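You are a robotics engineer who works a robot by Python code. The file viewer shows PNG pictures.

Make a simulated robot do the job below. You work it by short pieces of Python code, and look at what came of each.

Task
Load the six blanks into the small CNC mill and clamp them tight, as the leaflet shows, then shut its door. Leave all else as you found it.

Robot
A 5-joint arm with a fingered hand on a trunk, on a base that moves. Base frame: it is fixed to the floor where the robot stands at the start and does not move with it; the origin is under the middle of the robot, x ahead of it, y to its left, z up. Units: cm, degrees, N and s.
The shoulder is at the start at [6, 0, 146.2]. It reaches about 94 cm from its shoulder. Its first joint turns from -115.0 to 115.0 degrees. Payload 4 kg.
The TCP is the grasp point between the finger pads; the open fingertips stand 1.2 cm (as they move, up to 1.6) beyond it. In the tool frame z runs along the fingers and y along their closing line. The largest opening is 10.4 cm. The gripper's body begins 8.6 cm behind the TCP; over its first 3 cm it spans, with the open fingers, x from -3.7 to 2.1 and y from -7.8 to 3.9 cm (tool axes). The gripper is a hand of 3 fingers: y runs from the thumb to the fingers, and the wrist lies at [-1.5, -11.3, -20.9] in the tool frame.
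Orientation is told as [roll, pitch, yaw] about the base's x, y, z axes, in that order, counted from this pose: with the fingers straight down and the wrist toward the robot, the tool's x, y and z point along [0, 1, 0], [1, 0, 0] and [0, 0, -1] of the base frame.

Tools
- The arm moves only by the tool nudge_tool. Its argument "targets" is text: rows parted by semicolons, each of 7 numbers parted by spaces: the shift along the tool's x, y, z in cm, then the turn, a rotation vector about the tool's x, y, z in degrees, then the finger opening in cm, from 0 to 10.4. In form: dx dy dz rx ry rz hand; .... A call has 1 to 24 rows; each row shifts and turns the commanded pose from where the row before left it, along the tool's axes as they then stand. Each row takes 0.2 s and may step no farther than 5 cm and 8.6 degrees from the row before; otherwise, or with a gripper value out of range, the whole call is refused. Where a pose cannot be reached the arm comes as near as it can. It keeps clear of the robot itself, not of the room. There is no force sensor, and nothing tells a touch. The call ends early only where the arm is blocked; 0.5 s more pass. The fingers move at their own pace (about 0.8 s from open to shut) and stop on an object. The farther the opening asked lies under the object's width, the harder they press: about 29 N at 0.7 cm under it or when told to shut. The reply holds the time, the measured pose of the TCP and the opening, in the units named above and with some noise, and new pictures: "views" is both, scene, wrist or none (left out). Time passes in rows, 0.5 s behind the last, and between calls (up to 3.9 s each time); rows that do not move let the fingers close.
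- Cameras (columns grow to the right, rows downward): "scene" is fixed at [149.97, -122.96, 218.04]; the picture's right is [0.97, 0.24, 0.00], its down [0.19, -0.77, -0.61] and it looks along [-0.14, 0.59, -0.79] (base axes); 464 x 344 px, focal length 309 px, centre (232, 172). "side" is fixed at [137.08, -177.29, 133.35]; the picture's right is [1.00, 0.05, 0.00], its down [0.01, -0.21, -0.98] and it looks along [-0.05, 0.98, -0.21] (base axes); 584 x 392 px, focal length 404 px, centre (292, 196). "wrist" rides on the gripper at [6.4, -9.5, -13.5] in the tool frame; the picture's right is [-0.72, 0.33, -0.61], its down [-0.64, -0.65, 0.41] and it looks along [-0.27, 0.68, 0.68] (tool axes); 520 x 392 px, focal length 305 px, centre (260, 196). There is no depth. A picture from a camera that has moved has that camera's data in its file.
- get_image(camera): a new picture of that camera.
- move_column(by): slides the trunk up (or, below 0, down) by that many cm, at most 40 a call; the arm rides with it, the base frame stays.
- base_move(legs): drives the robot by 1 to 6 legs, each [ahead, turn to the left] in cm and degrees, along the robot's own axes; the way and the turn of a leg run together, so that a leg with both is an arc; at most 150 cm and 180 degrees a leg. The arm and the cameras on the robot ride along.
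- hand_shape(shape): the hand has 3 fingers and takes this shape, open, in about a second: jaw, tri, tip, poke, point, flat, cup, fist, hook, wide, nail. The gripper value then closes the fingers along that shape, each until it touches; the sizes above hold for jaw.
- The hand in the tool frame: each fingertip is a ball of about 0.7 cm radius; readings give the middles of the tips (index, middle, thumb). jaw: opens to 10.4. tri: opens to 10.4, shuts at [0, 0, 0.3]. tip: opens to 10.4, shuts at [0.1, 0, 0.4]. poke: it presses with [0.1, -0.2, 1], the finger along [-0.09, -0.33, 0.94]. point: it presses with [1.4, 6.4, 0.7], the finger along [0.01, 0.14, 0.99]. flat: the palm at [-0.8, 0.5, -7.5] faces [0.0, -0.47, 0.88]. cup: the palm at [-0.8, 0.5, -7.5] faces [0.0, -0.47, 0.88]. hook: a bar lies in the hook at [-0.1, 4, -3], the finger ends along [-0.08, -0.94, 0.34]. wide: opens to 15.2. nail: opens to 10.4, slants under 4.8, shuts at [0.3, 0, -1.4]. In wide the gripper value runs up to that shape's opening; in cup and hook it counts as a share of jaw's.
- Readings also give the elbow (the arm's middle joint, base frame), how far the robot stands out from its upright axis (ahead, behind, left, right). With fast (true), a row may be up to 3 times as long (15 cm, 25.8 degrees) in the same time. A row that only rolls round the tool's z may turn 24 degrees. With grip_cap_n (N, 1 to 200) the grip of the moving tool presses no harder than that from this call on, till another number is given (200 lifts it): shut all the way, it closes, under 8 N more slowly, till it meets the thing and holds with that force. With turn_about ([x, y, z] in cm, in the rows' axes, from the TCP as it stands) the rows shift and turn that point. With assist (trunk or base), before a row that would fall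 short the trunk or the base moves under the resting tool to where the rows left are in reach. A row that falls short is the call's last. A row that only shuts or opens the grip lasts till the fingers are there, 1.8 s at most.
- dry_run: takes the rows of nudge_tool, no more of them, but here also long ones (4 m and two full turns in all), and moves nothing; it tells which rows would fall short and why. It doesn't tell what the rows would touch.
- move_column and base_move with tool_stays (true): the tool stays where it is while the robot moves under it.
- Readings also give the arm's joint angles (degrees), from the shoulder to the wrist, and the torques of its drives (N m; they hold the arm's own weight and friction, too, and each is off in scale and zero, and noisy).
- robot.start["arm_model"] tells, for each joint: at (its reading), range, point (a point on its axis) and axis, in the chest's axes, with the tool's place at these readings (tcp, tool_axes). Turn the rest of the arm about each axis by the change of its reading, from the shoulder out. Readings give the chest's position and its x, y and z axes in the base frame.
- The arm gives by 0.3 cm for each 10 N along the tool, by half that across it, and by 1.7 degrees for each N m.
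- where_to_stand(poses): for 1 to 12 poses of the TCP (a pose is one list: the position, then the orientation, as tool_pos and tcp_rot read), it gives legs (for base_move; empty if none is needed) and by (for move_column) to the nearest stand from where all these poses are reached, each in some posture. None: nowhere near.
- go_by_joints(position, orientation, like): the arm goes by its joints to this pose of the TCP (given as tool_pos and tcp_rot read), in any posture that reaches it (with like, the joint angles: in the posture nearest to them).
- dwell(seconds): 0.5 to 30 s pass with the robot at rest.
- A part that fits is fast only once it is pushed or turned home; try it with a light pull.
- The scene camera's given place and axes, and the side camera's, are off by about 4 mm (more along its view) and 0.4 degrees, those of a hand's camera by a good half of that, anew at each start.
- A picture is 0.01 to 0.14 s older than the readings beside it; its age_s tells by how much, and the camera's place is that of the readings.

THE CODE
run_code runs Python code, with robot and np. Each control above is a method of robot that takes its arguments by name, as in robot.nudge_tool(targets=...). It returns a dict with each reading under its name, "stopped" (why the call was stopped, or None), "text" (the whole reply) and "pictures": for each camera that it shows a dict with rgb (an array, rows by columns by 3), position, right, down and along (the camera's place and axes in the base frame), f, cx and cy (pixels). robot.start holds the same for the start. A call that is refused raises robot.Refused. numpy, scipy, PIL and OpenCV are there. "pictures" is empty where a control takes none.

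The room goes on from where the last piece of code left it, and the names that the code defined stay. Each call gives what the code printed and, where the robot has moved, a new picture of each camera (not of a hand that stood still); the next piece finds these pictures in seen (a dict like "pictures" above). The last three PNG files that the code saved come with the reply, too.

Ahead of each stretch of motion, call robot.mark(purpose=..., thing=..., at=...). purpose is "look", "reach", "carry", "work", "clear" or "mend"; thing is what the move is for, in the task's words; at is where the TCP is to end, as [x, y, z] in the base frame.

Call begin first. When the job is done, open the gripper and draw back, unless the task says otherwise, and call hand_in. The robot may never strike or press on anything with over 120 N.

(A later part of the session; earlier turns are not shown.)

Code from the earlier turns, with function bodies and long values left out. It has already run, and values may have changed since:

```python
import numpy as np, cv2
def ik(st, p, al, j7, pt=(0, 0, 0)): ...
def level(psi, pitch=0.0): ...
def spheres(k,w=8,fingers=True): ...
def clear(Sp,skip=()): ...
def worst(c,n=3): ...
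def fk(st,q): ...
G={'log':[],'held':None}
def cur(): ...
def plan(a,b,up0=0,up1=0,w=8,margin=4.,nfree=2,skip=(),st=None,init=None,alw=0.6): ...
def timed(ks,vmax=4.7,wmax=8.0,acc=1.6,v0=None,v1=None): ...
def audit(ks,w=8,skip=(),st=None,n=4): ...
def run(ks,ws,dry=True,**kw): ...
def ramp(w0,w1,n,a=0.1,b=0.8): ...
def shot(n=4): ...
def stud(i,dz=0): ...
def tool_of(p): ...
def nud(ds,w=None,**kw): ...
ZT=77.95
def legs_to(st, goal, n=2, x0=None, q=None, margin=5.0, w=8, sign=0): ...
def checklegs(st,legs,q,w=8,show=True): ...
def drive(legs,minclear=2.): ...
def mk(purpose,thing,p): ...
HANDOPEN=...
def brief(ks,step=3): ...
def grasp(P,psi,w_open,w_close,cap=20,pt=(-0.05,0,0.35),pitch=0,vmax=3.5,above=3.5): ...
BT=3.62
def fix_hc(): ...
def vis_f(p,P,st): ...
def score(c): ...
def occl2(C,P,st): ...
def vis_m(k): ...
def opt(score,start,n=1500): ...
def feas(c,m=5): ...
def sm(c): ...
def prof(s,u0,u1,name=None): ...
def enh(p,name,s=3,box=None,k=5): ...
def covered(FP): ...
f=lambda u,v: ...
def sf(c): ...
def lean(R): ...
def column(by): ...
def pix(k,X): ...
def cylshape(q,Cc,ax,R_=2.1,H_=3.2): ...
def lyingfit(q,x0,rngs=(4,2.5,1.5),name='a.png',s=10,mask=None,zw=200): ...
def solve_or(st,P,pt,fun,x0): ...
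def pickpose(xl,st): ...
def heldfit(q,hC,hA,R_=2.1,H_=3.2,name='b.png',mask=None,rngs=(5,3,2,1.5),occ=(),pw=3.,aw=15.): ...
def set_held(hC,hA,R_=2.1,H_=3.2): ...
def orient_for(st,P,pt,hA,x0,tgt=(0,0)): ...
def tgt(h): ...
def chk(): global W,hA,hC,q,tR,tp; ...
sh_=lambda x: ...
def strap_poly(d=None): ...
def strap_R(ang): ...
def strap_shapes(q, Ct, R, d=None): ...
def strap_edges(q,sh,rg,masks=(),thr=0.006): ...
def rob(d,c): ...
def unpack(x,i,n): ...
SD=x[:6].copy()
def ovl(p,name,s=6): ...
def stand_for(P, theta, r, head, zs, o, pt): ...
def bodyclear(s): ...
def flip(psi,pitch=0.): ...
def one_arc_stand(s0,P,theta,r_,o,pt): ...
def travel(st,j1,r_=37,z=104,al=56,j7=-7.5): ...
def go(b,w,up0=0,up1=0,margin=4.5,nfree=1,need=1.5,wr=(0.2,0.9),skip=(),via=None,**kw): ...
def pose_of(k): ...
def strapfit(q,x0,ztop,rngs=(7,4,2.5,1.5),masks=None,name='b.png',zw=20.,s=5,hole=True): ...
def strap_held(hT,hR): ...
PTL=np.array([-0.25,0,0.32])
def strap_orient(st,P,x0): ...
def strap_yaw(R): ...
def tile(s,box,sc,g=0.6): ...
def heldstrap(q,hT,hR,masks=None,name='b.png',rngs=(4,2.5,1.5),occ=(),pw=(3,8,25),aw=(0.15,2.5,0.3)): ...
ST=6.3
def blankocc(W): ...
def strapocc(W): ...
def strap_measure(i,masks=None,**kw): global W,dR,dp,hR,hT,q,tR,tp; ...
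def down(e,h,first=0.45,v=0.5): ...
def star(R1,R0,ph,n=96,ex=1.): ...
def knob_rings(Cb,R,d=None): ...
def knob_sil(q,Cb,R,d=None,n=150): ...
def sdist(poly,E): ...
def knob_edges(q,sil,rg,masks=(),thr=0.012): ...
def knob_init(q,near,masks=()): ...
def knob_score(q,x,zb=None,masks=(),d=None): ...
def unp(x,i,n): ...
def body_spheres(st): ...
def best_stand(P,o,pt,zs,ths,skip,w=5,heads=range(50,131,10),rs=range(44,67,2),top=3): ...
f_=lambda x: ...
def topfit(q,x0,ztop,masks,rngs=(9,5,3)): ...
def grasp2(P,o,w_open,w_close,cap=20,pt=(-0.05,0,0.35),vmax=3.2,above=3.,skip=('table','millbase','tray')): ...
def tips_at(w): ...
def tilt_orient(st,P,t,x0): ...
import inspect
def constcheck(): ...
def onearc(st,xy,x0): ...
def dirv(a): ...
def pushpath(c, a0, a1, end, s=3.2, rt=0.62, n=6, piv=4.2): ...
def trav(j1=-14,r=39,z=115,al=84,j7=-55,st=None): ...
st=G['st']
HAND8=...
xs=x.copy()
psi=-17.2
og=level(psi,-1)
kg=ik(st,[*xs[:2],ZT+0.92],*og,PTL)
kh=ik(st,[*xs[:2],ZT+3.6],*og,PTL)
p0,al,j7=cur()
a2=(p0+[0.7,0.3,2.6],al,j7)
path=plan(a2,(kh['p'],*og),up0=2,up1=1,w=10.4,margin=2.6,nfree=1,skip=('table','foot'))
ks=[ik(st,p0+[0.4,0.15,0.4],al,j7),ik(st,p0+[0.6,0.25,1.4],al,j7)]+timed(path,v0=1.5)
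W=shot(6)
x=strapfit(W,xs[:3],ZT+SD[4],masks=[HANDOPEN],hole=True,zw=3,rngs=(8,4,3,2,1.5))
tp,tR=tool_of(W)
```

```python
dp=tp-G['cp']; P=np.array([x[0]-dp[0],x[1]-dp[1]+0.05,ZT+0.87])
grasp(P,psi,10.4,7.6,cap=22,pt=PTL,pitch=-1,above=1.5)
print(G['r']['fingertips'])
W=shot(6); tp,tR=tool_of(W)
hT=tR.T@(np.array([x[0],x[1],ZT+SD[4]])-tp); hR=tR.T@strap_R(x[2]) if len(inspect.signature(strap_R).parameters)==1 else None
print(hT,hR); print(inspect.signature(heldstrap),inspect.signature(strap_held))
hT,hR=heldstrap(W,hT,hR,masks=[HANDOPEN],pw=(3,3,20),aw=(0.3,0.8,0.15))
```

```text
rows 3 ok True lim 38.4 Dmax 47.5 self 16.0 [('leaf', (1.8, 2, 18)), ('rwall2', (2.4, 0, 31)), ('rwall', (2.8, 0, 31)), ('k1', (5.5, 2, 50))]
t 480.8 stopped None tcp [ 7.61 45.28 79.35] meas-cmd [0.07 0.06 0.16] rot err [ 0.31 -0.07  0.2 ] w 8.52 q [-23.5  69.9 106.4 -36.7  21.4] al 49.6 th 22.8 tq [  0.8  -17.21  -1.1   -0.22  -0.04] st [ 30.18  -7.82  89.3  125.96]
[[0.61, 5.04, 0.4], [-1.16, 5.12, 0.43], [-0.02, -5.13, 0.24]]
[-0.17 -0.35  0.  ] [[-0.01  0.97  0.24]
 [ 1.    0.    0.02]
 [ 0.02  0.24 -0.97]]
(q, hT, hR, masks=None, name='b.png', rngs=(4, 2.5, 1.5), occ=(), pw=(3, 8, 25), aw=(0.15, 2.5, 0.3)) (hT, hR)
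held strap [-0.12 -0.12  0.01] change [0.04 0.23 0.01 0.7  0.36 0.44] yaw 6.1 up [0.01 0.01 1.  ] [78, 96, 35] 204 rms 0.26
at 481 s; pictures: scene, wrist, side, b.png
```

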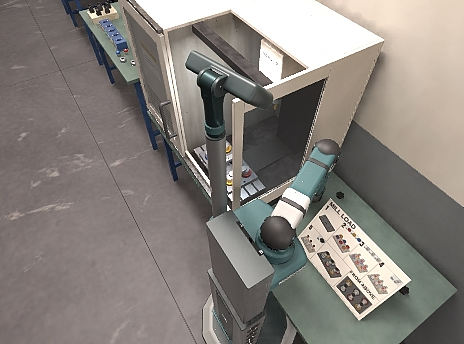

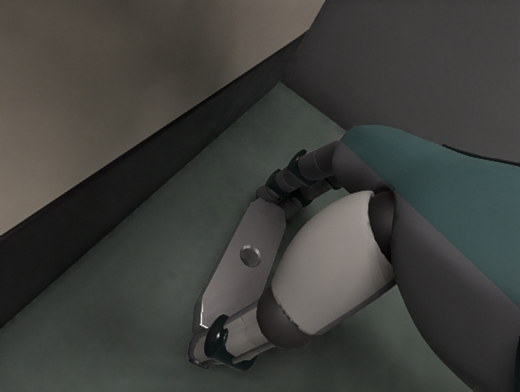

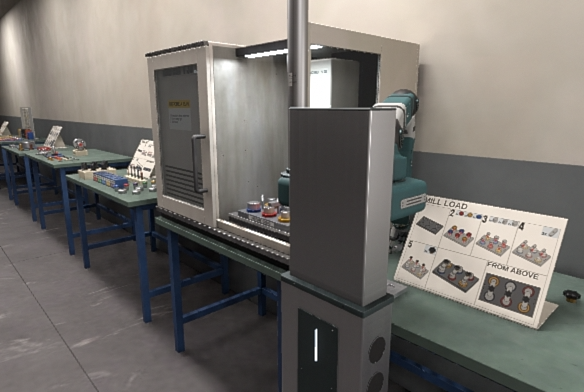

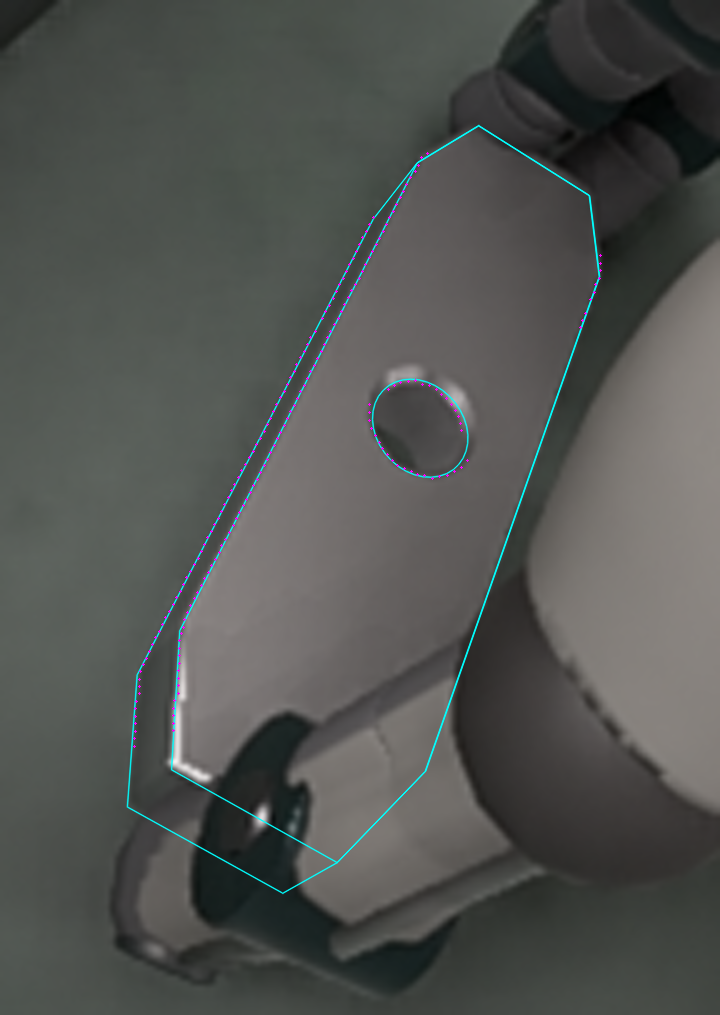

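```python
mk('carry','strap',stud(0,BT+0.7))
G['held']=strap_held(hT,hR)
nud([(0,0,0.5),(0,0,1.0),(0,0,1.5),(0,0,1.0)])
W=shot(6); hT,hR=heldstrap(W,hT,hR,masks=[HANDOPEN],pw=(3,3,20),aw=(0.15,0.8,0.15)); print(G['r']['fingertips'])
for r_,z,al,j7 in [(39,115,84,-55),(42,114,55,20),(42,114,65,20),(40,114,70,20),(44,114,50,20)]:
    k=travel(st,-14,r_,z,al,j7); print(r_,z,al,j7,k['ok'],k['q'].round(1)); checklegs(st,[[-40,-70]],k['q'])
```

```text
t 482.2 stopped None tcp [ 7.44 45.36 83.15] meas-cmd [-0.11  0.14 -0.04] rot err [-0.09 -0.11  0.1 ] w 8.4 q [-23.6  63.3 111.1 -34.4  21.6] al 50.0 th 22.9 tq [  0.62 -19.44  -3.7   -1.14   0.01] st [ 30.18  -7.81  89.3  125.96]
held strap [-0.13 -0.07  0.02] change [-0.01  0.04  0.01  0.65  0.27 -0.2 ] yaw 5.8 up [0.02 0.02 1.  ] [77, 97, 31] 194 rms 0.24
[[0.61, 5.04, 0.4], [-1.16, 5.12, 0.43], [-0.06, -4.94, 0.27]]
39 115 84 -55 True [-17.   10.9 118.9  44.2 -55. ]
legs [[-40, -70]] end [  8.26 -38.31  19.3  125.96] shoulder [ 13.92 -36.33 125.96] body (5.4, 'table', [30.0, -8.0, 89.0, 126.0]) arm (6.3, 'leaf', 35, [30.0, -11.0, 83.0, 126.0])
42 114 55 20 True [-10.4   2.3 137.8   4.9  20. ]
legs [[-40, -70]] end [  8.26 -38.31  19.3  125.96] shoulder [ 13.92 -36.33 125.96] body (5.4, 'table', [30.0, -8.0, 89.0, 126.0]) arm (7.3, 'leaf', 45, [29.0, -16.0, 75.0, 126.0])
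42 114 65 20 True [-10.4   5.7 130.1  19.2  20. ]
legs [[-40, -70]] end [  8.26 -38.31  19.3  125.96] shoulder [ 13.92 -36.33 125.96] body (5.4, 'table', [30.0, -8.0, 89.0, 126.0]) arm (6.6, 'leaf', 45, [29.0, -16.0, 75.0, 126.0])
40 114 70 20 True [-10.2   5.  129.8  25.2  20. ]
legs [[-40, -70]] end [  8.26 -38.31  19.3  125.96] shoulder [ 13.92 -36.33 125.96] body (5.4, 'table', [30.0, -8.0, 89.0, 126.0]) arm (6.3, 'leaf', 45, [29.0, -14.0, 78.0, 126.0])
44 114 50 20 True [-10.6   4.2 137.9  -2.1  20. ]
legs [[-40, -70]] end [  8.26 -38.31  19.3  125.96] shoulder [ 13.92 -36.33 125.96] body (5.4, 'table', [30.0, -8.0, 89.0, 126.0]) arm (7.7, 'leaf', 45, [29.0, -18.0, 72.0, 126.0])
at 482 s; pictures: scene, wrist, side, b.png
```

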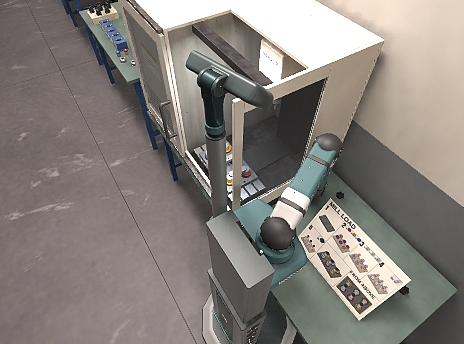

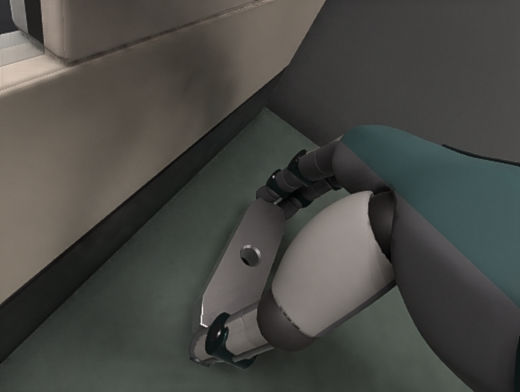

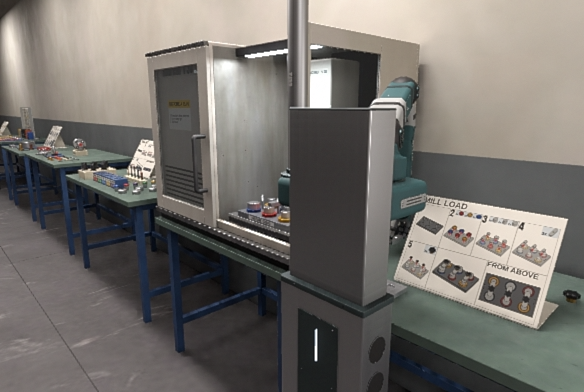

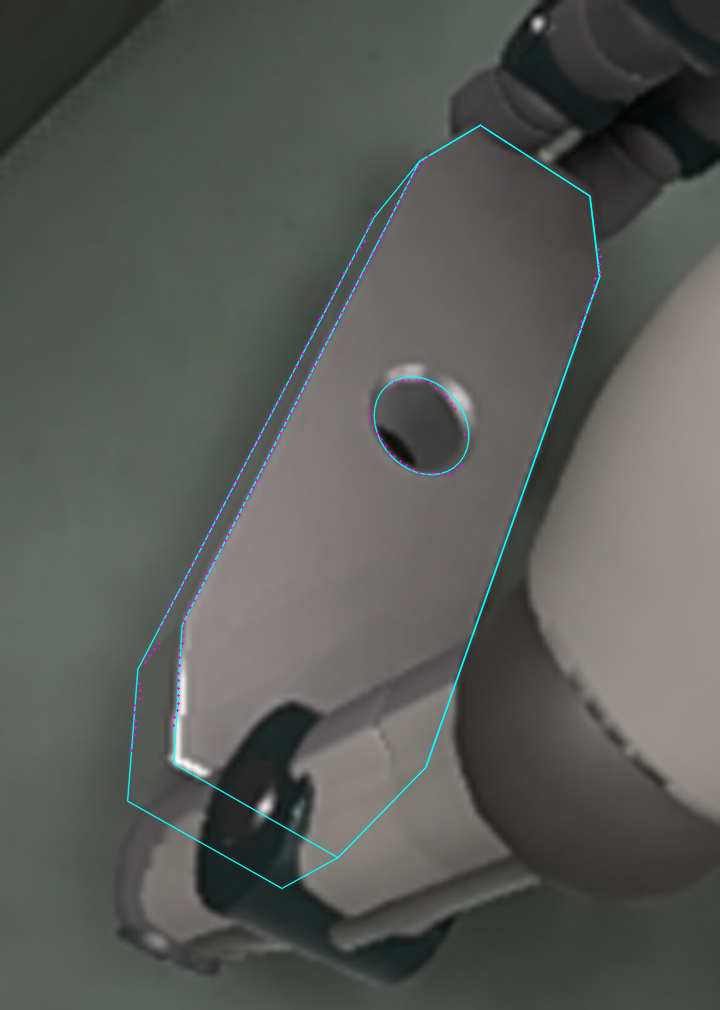

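```python
G['held']=strap_held(hT,hR); pb=hT-hR[:,2]*SD[4]; P=stud(0,ST+1.0)
oo=strap_orient(st,[7.5,45,90],og); kk=ik(st,[7.5,45,90],*oo,pb); rel=strap_yaw(kk['R'])-(kk['az']-90); print(oo,rel)
kt=travel(st,-16,41,114,56,20)
for r_ in (44,48,52):
  for h in (18,25,35):
    s=stand_for(P,-rel-0.4,r_,h,126,oo,pb); k=ik(s,P,*oo,pb)
    legs=legs_to(st,s,n=2,q=kt['q'],margin=9,sign=-1)
    k0=fk(s,kt['q']); path=plan((k0['p'],k0['al'],k0['j7']),(k['p'],*oo),up0=0,up1=5,w=8.5,margin=5,nfree=1,st=s)
    ks=timed(path)
    print(r_,h,s.round(1),'J1',k['q'][0].round(1),'D',round(k['D'],1),np.round(legs,0).tolist(),len(ks),round(min(worst(clear(spheres(k_,8.5),('stud1','bBL','bFL','plate','s2','bBM','bFM')),1)[0][1] for k_ in ks),1),all(k_['ok'] for k_ in ks))
```

```text
[49.39 19.04] -15.126220382625164
44 18 [-24.1 -42.9  18.  126. ] J1 -86.7 D 44.3 [[-31.0, -72.0], [-39.0, 1.0]] 17 4.8 True
44 25 [-23.9 -43.6  25.  126. ] J1 -79.7 D 44.3 [[-37.0, -80.0], [-33.0, 16.0]] 17 4.7 True
44 35 [-23.3 -44.5  35.  126. ] J1 -69.7 D 44.3 [[-42.0, -87.0], [-29.0, 32.0]] 16 4.8 True
48 18 [-23.1 -46.8  18.  126. ] J1 -86.7 D 48.3 [[-16.0, -51.0], [-53.0, -20.0]] 18 4.6 True
48 25 [-22.8 -47.5  25.  126. ] J1 -79.7 D 48.3 [[-23.0, -61.0], [-46.0, -3.0]] 17 4.6 True
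48 35 [-22.3 -48.4  35.  126. ] J1 -69.7 D 48.3 [[-31.0, -72.0], [-39.0, 18.0]] 15 5.0 True
52 18 [-22.1 -50.7  18.  126. ] J1 -86.7 D 52.2 [[-21.0, -49.0], [-50.0, -23.0]] 18 4.9 True
52 25 [-21.8 -51.4  25.  126. ] J1 -79.7 D 52.2 [[-17.0, -50.0], [-53.0, -15.0]] 17 4.9 True
52 35 [-21.3 -52.3  35.  126. ] J1 -69.7 D 52.2 [[-21.0, -58.0], [-50.0, 4.0]] 16 4.7 True
at 482 s; pictures: none, as the robot has not moved
```

```python
goal=stand_for(P,-rel-0.4,48,35,126,oo,pb)
b=trav(-17,41,114,56,20)
path=plan(cur(),b,up0=14,up1=0,w=8.5,margin=3.5,nfree=1); ks=timed(path,vmax=4.2); m=audit(ks,8.5,skip=('table',)); brief(ks,1); assert m>1.7
legs=legs_to(st,goal,n=2,q=ks[-1]['q'],margin=9,sign=-1); checklegs(st,legs,ks[-1]['q'])
run(ks,G['w'])
drive([legs[0]])
legs=onearc(G['st'],goal[:2],legs[1]); checklegs(G['st'],legs,G['q'])
```

```text
rows 11 ok True lim 7.2 Dmax 44.6 self 16.4 [('leaf', (2.3, 0, 30)), ('rwall2', (2.4, 0, 31)), ('rwall', (2.9, 0, 31)), ('millbase', (5.5, 0, 35))]
[[8, 45, 85, 50, -23], [8, 45, 88, 50, -23], [9, 44, 91, 51, -22], [10, 43, 95, 52, -21], [12, 42, 99, 53, -20], [14, 41, 102, 54, -18], [16, 40, 105, 55, -17], [17, 38, 108, 56, -15], [18, 37, 111, 56, -14], [19, 37, 113, 56, -13], [19, 38, 114, 56, -13]]
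legs [[-31.4, -72.2], [-39.0, 17.8]] end [-22.31 -48.4   34.97 125.96] shoulder [-17.39 -44.96 125.96] body (5.4, 'table', [30.0, -8.0, 89.0, 126.0]) arm (7.2, 'leaf', 45, [29.0, -16.0, 71.0, 126.0])
t 484.8 stopped None tcp [ 18.68  37.64 114.03] meas-cmd [-0.07  0.1   0.03] rot err [-0.26 -0.15  0.19] w 8.48 q [-13.5   1.2 138.5   6.5  20. ] al 56.2 th 12.8 tq [  0.64 -10.11  -8.13  -1.08   0.01] st [ 30.18  -7.81  89.3  125.96]
legs [[-31.4, -72.2]] end [ 12.59 -31.34  17.13 125.96] shoulder [ 18.32 -29.57 125.96] body (5.4, 'table', [30.0, -8.0, 89.0, 126.0]) arm (7.3, 'leaf', 45, [29.0, -14.0, 74.0, 126.0])
t 488.6 stopped None tcp [ 52.06  -6.43 114.12] meas-cmd [0. 0. 0.] rot err [0. 0. 0.] w 8.34 q [-13.4   1.1 138.8   5.9  20. ] al 55.8 th -59.0 tq [  0.76 -10.43  -7.77  -1.07  -0.03] st [ 12.59 -31.44  17.6  126.08]
legs [[-38.9, 16.6]] end [-22.28 -48.38  34.2  126.08] shoulder [-17.32 -45.   126.08] body (9.1, 'leg1', [5.0, -34.0, 21.0, 126.0]) arm (10.8, 'rwall', 31, [-18.0, -46.0, 32.0, 126.0])
at 489 s; pictures: scene, wrist, side
```

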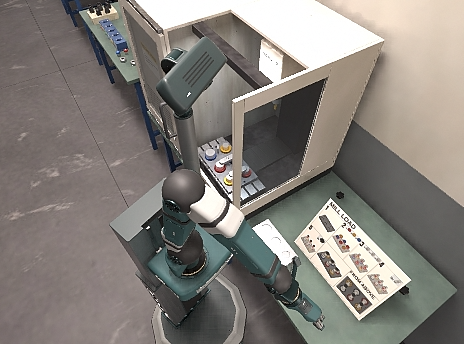

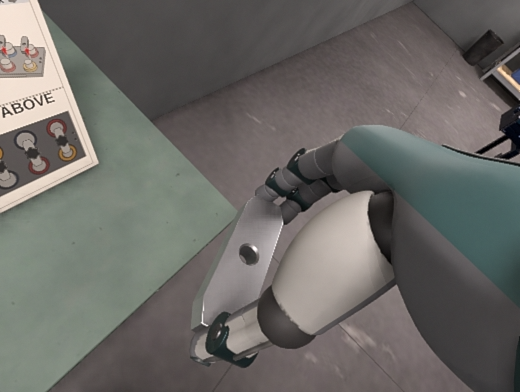

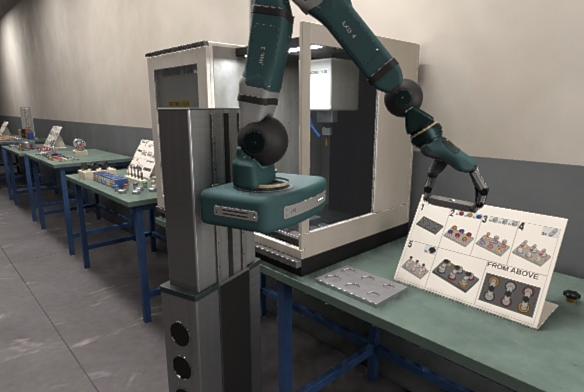

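```python
W=shot(6); hT,hR=heldstrap(W,hT,hR,masks=[HANDOPEN],pw=(3,3,20),aw=(0.15,0.5,0.1)); hT,hR=heldstrap(W,hT,hR,masks=[HANDOPEN],pw=(3,3,20),aw=(0.15,0.5,0.1))
G['held']=strap_held(hT,hR); pb=hT-hR[:,2]*SD[4]
oo=strap_orient(goal,P,oo); kk=ik(goal,P,*oo,pb); rel=strap_yaw(kk['R'])-(kk['az']-90); print(oo,rel,G['r']['fingertips'])
goal=stand_for(P,-rel-0.4,48,35,126,oo,pb); legs=onearc(G['st'],goal[:2],legs[0]); checklegs(G['st'],legs,G['q'])
```

```text
held strap [-0.01 -0.06  0.03] change [ 0.12  0.01  0.01  4.78 -0.76  2.17] yaw -72.9 up [ 0.11 -0.03  0.99] [81, 122, 26] 221 rms 0.26
held strap [-0.01 -0.05  0.04] change [-0.    0.01  0.01  0.05 -0.34  0.08] yaw -72.8 up [ 0.11 -0.04  0.99] [83, 123, 24] 223 rms 0.26
[51.43 11.93] -7.411288893810777 [[0.74, 4.97, 0.31], [-1.16, 4.65, 0.39], [0.0, -4.92, 0.25]]
legs [[-46.9, 9.9]] end [-30.67 -49.41  27.5  126.08] shoulder [-25.35 -46.64 126.08] body (8.9, 'leg1', [3.0, -35.0, 20.0, 126.0]) arm (12.9, 'rwall', 31, [-22.0, -45.0, 25.0, 126.0])
at 489 s; pictures: b.png
```

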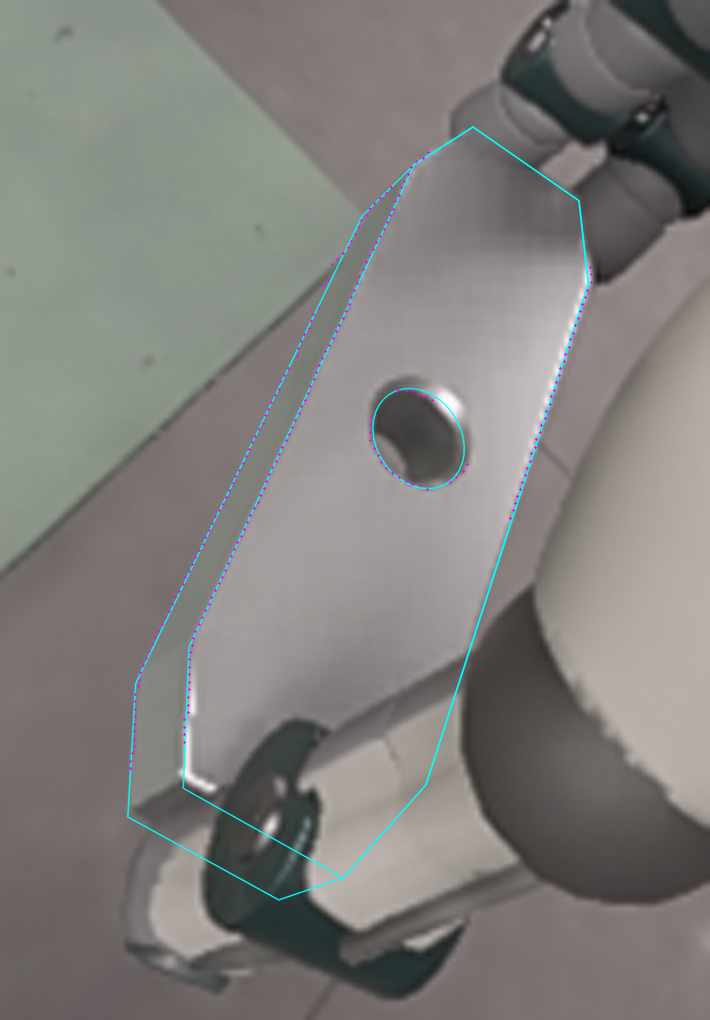

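```python
drive(legs)
st=G['st']
W=shot(6); hT,hR=heldstrap(W,hT,hR,masks=[HANDOPEN],pw=(3,3,20),aw=(0.15,0.5,0.1)); print(G['r']['fingertips'])
G['held']=strap_held(hT,hR); pb=hT-hR[:,2]*SD[4]; P=stud(0,ST+1.0)
oo=strap_orient(st,P,oo); k=ik(st,P,*oo,pb); print(oo,strap_yaw(k['R']),k['az']-90,k['D'])
path=plan(cur(),(k['p'],*oo),up0=0,up1=5,w=8.5,margin=5,nfree=1); ks=timed(path); m=audit(ks,8.5); brief(ks,1)
```

```text
legs [[-46.9, 9.9]] end [-30.67 -49.41  27.5  126.08] shoulder [-25.35 -46.64 126.08] body (8.9, 'leg1', [3.0, -35.0, 20.0, 126.0]) arm (12.9, 'rwall', 31, [-22.0, -45.0, 25.0, 126.0])
t 491.9 stopped None tcp [  3.57 -18.22 114.13] meas-cmd [0. 0. 0.] rot err [0. 0. 0.] w 8.22 q [-13.4   1.1 138.8   5.9  20. ] al 55.8 th -49.6 tq [  0.48 -10.49  -7.95  -1.03   0.02] st [-31.07 -49.37  27.   126.07]
held strap [ 0.05 -0.04  0.06] change [ 0.06  0.02  0.01  0.45 -0.75  0.18] yaw -63.1 up [ 0.1  -0.03  0.99] [88, 129, 23] 233 rms 0.22
[[0.62, 4.99, 0.39], [-1.07, 4.65, 0.41], [0.07, -4.97, 0.3]]
[52.23 11.36] 0.1779205598209188 6.968513714809134 49.14318363424314
rows 15 ok True lim 4.9 Dmax 49.1 self 9.4 [('bBL', (3.6, 14, 45)), ('bFL', (4.1, 14, 55)), ('stud1', (4.3, 14, 55)), ('rwall', (5.1, 4, 40))]
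[[2, -18, 114, 56, -16], [-1, -17, 114, 57, -19], [-4, -14, 113, 57, -26], [-8, -12, 113, 57, -32], [-11, -9, 112, 57, -38], [-13, -6, 111, 57, -43], [-16, -3, 110, 56, -48], [-19, 0, 109, 56, -52], [-22, 3, 108, 55, -57], [-25, 6, 107, 54, -60], [-29, 9, 106, 54, -64], [-32, 11, 104, 53, -67], [-34, 12, 103, 53, -69], [-35, 13, 102, 52, -70], [-35, 14, 101, 52, -70]]
at 492 s; pictures: scene, wrist, side, b.png
```

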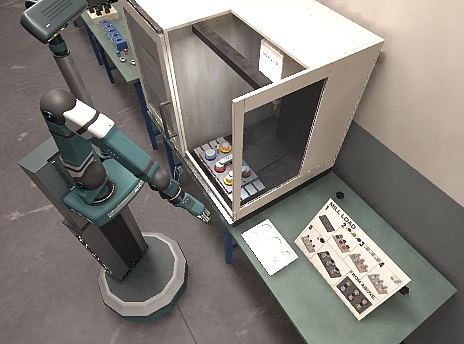

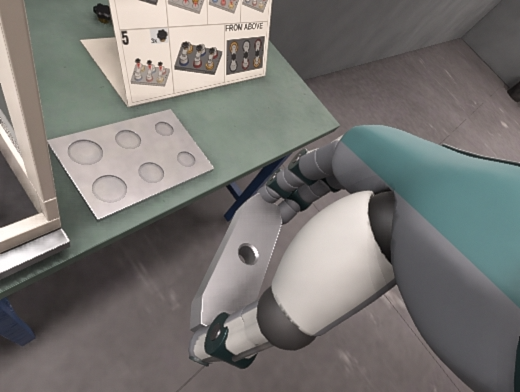

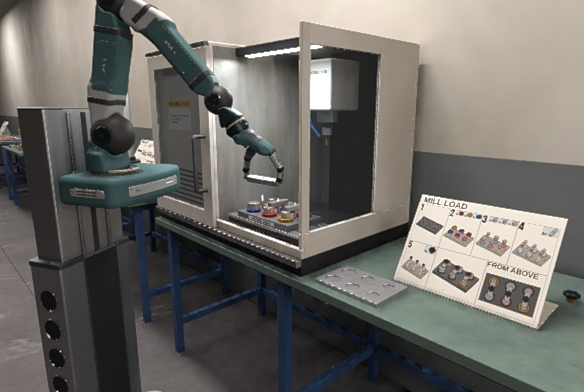

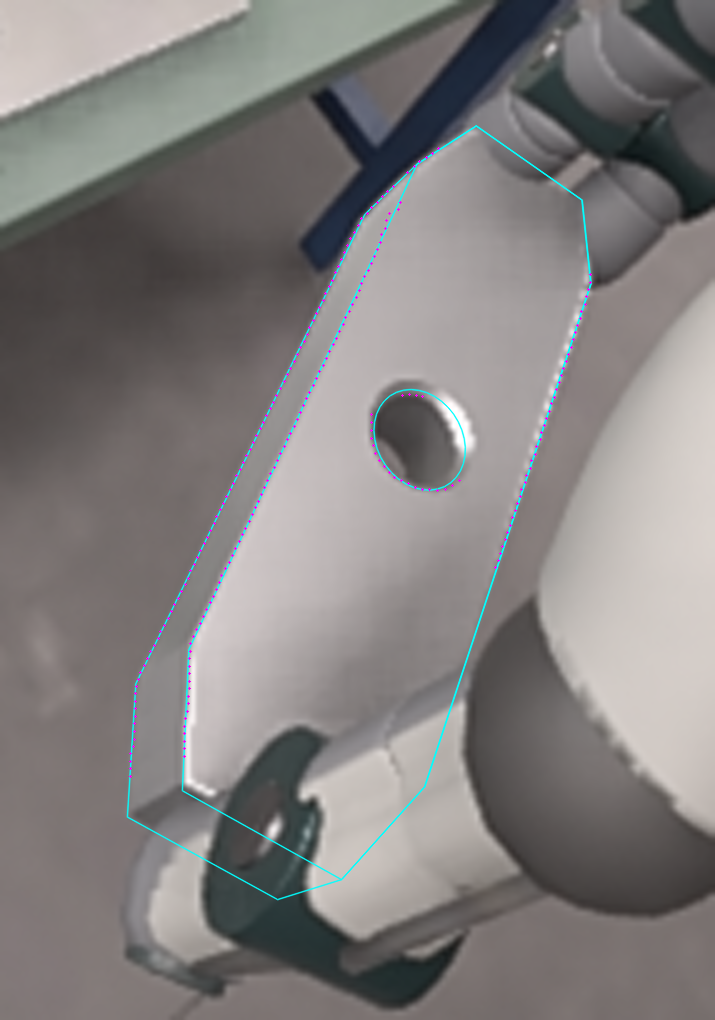

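```python
run(ks,G['w'])
e=strap_measure(0,masks=[HANDOPEN],pw=(3,3,20),aw=(0.15,0.8,0.15))
```

```text
t 495.3 stopped None tcp [-35.42  13.43 100.95] meas-cmd [-0.16 -0.08 -0.23] rot err [ 0.07 -0.23 -0.02] w 8.35 q [-69.8  42.4 102.9  -3.2  11.2] al 52.1 th 6.8 tq [  0.11 -20.34  -6.95  -1.19   0.05] st [-31.08 -49.36  27.   126.07]
platefit [-0.05  0.08  0.23  0.   -0.16 -0.  ] n 206 222 rms 0.33
held strap [ 0.04 -0.01  0.12] change [-0.01  0.03  0.06  1.38  0.31  0.64] yaw 0.9 up [0.02 0.   1.  ] [83, 135, 32] 239 rms 0.28
hole bottom - stud foot [-0.23  0.04  7.18] tool-cmd [-0.2   0.02 -0.06]
at 495 s; pictures: scene, wrist, side, a.png, b.png, c.png
```

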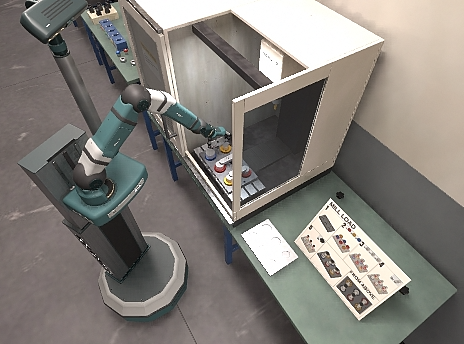

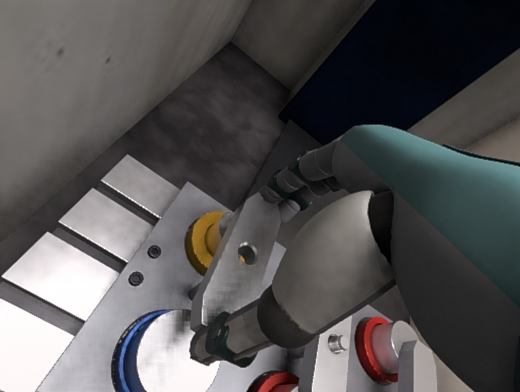

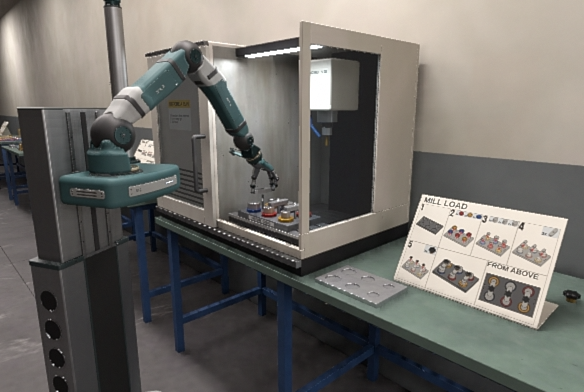

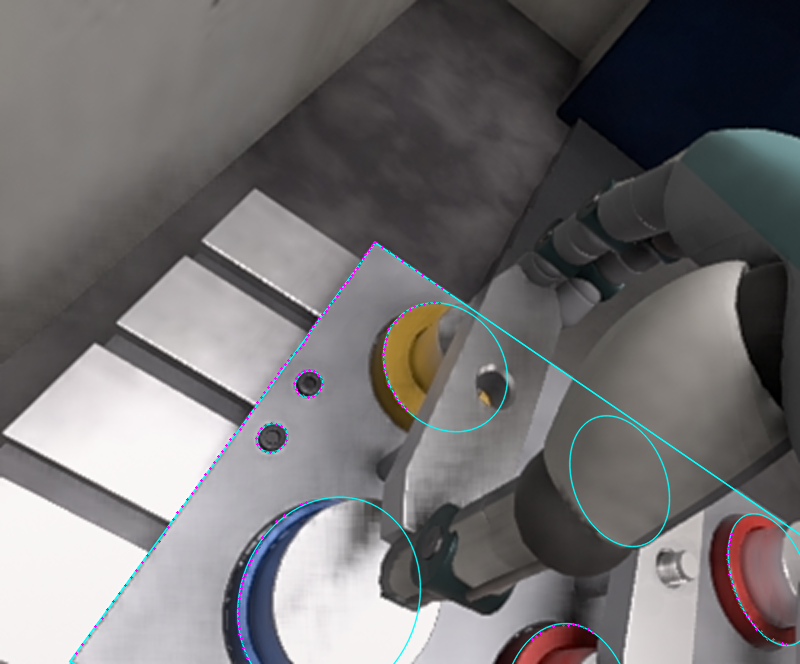

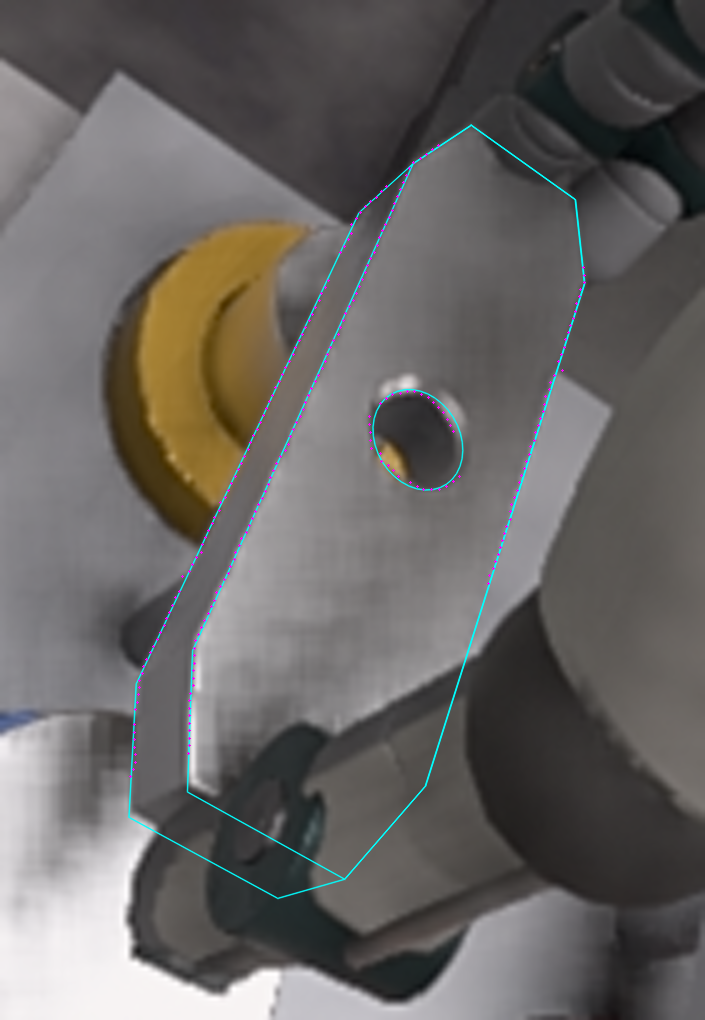

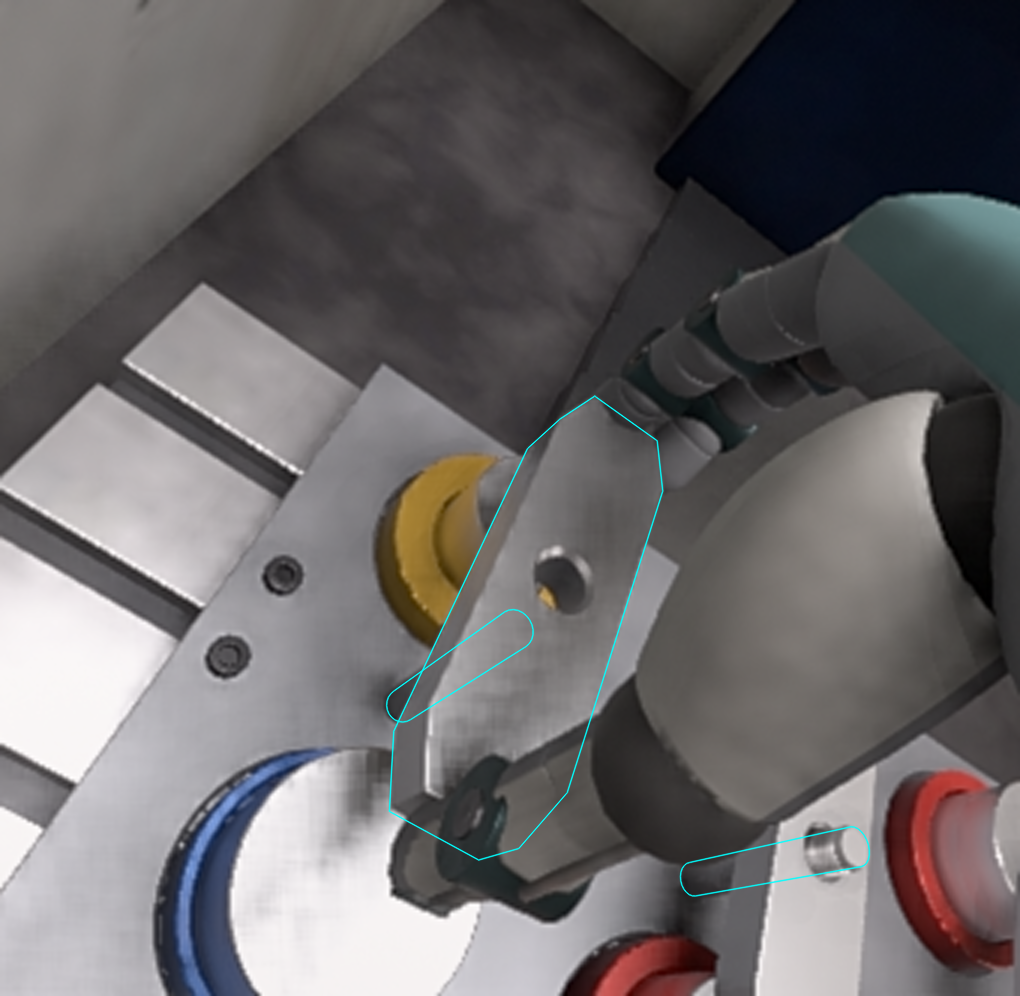

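```python
down(e,5.75)
e=strap_measure(0,masks=[HANDOPEN],pw=(3,3,20),aw=(0.15,0.8,0.15))
```

```text
t 496.4 stopped None tcp [-35.09  13.46  99.64] meas-cmd [-0.05 -0.01 -0.11] rot err [ 0.07 -0.33  0.19] w 8.35 q [-69.7  44.1 102.5  -4.5  11.1] al 52.1 th 6.7 tq [  0.83 -21.09  -7.55  -1.55   0.05] st [-31.07 -49.38  27.   126.09]
platefit [-0.    0.07  0.22  0.02 -0.11 -0.06] n 215 230 rms 0.32
held strap [ 0.02 -0.02  0.16] change [-0.02 -0.01  0.04  0.21  0.3  -0.12] yaw 0.7 up [0.02 0.01 1.  ] [87, 134, 32] 244 rms 0.27
hole bottom - stud foot [-0.04  0.05  5.75] tool-cmd [-0.25  0.09 -0.01]
at 496 s; pictures: scene, wrist, side, a.png, b.png, c.png
```

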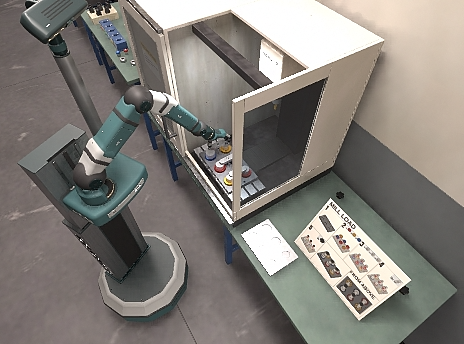

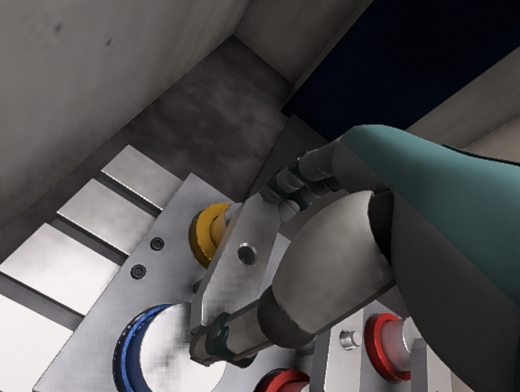

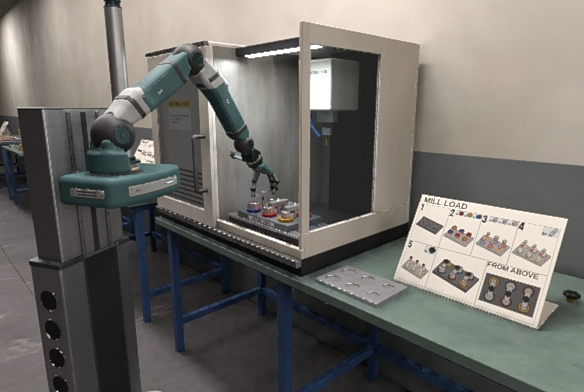

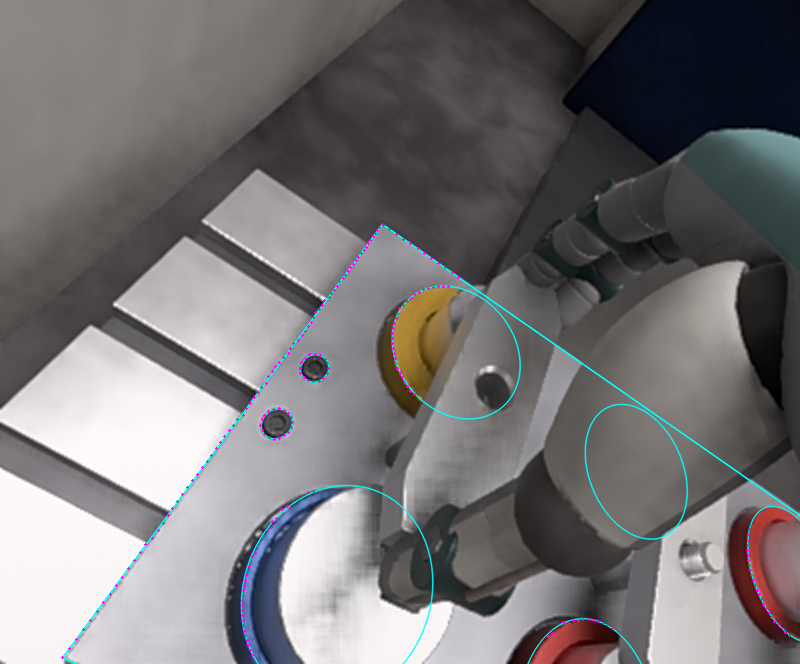

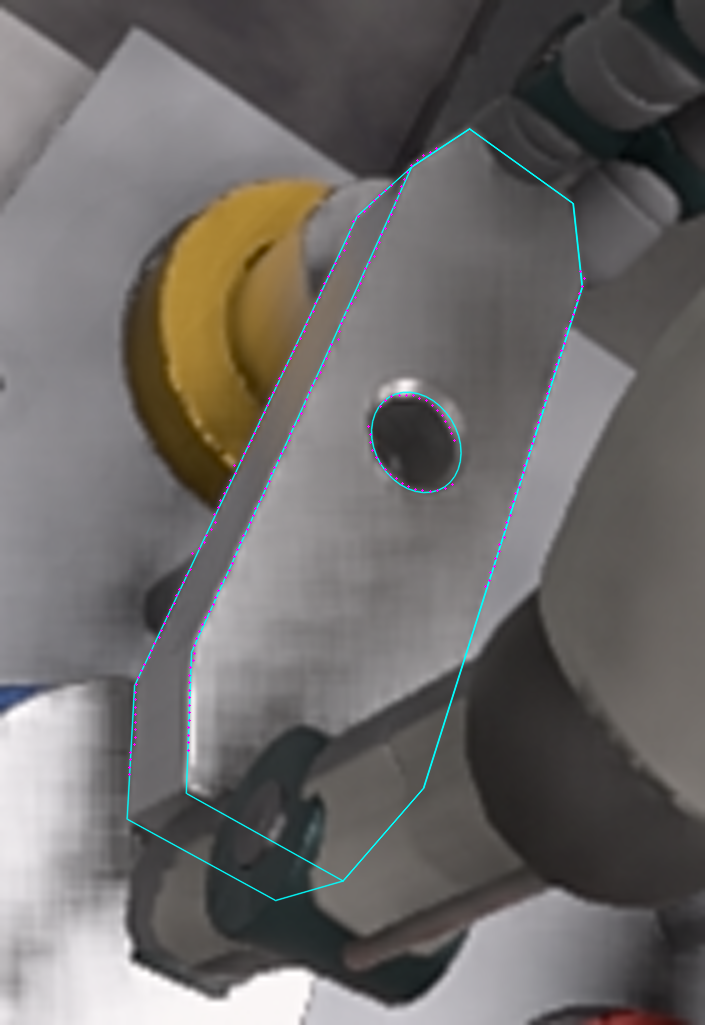

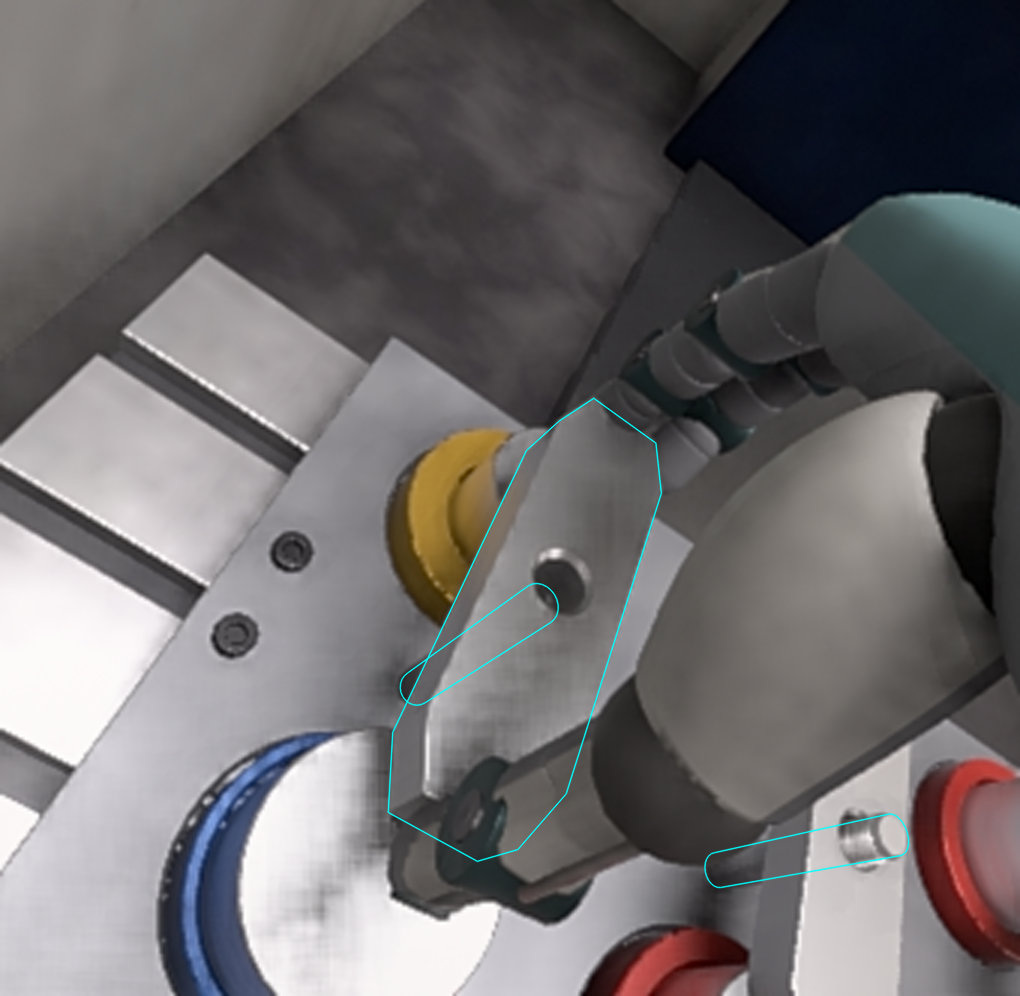

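```python
down(np.array([e[0]*0.5,e[1]*0.5,e[2]]),3.7)
e=strap_measure(0,masks=[HANDOPEN],pw=(3,3,20),aw=(0.15,0.8,0.15))
```

```text
t 497.7 stopped None tcp [-35.17  13.49  97.69] meas-cmd [-0.15  0.03 -0.01] rot err [ 0.27 -0.24  0.11] w 8.16 q [-69.6  46.6 102.1  -6.6  11. ] al 52.1 th 6.6 tq [  1.27 -20.81  -6.62  -1.23  -0.03] st [-31.07 -49.38  27.   126.1 ]
platefit [-0.12  0.07  0.    0.01 -0.17 -0.04] n 212 228 rms 0.34
held strap [-0.01  0.04  0.18] change [-0.04  0.07  0.02  0.67 -0.17 -0.03] yaw 0.6 up [0.03 0.   1.  ] [85, 130, 23] 229 rms 0.28
hole bottom - stud foot [0.05 0.07 3.74] tool-cmd [-0.2   0.06  0.06]
at 498 s; pictures: scene, wrist, side, a.png, b.png, c.png
```

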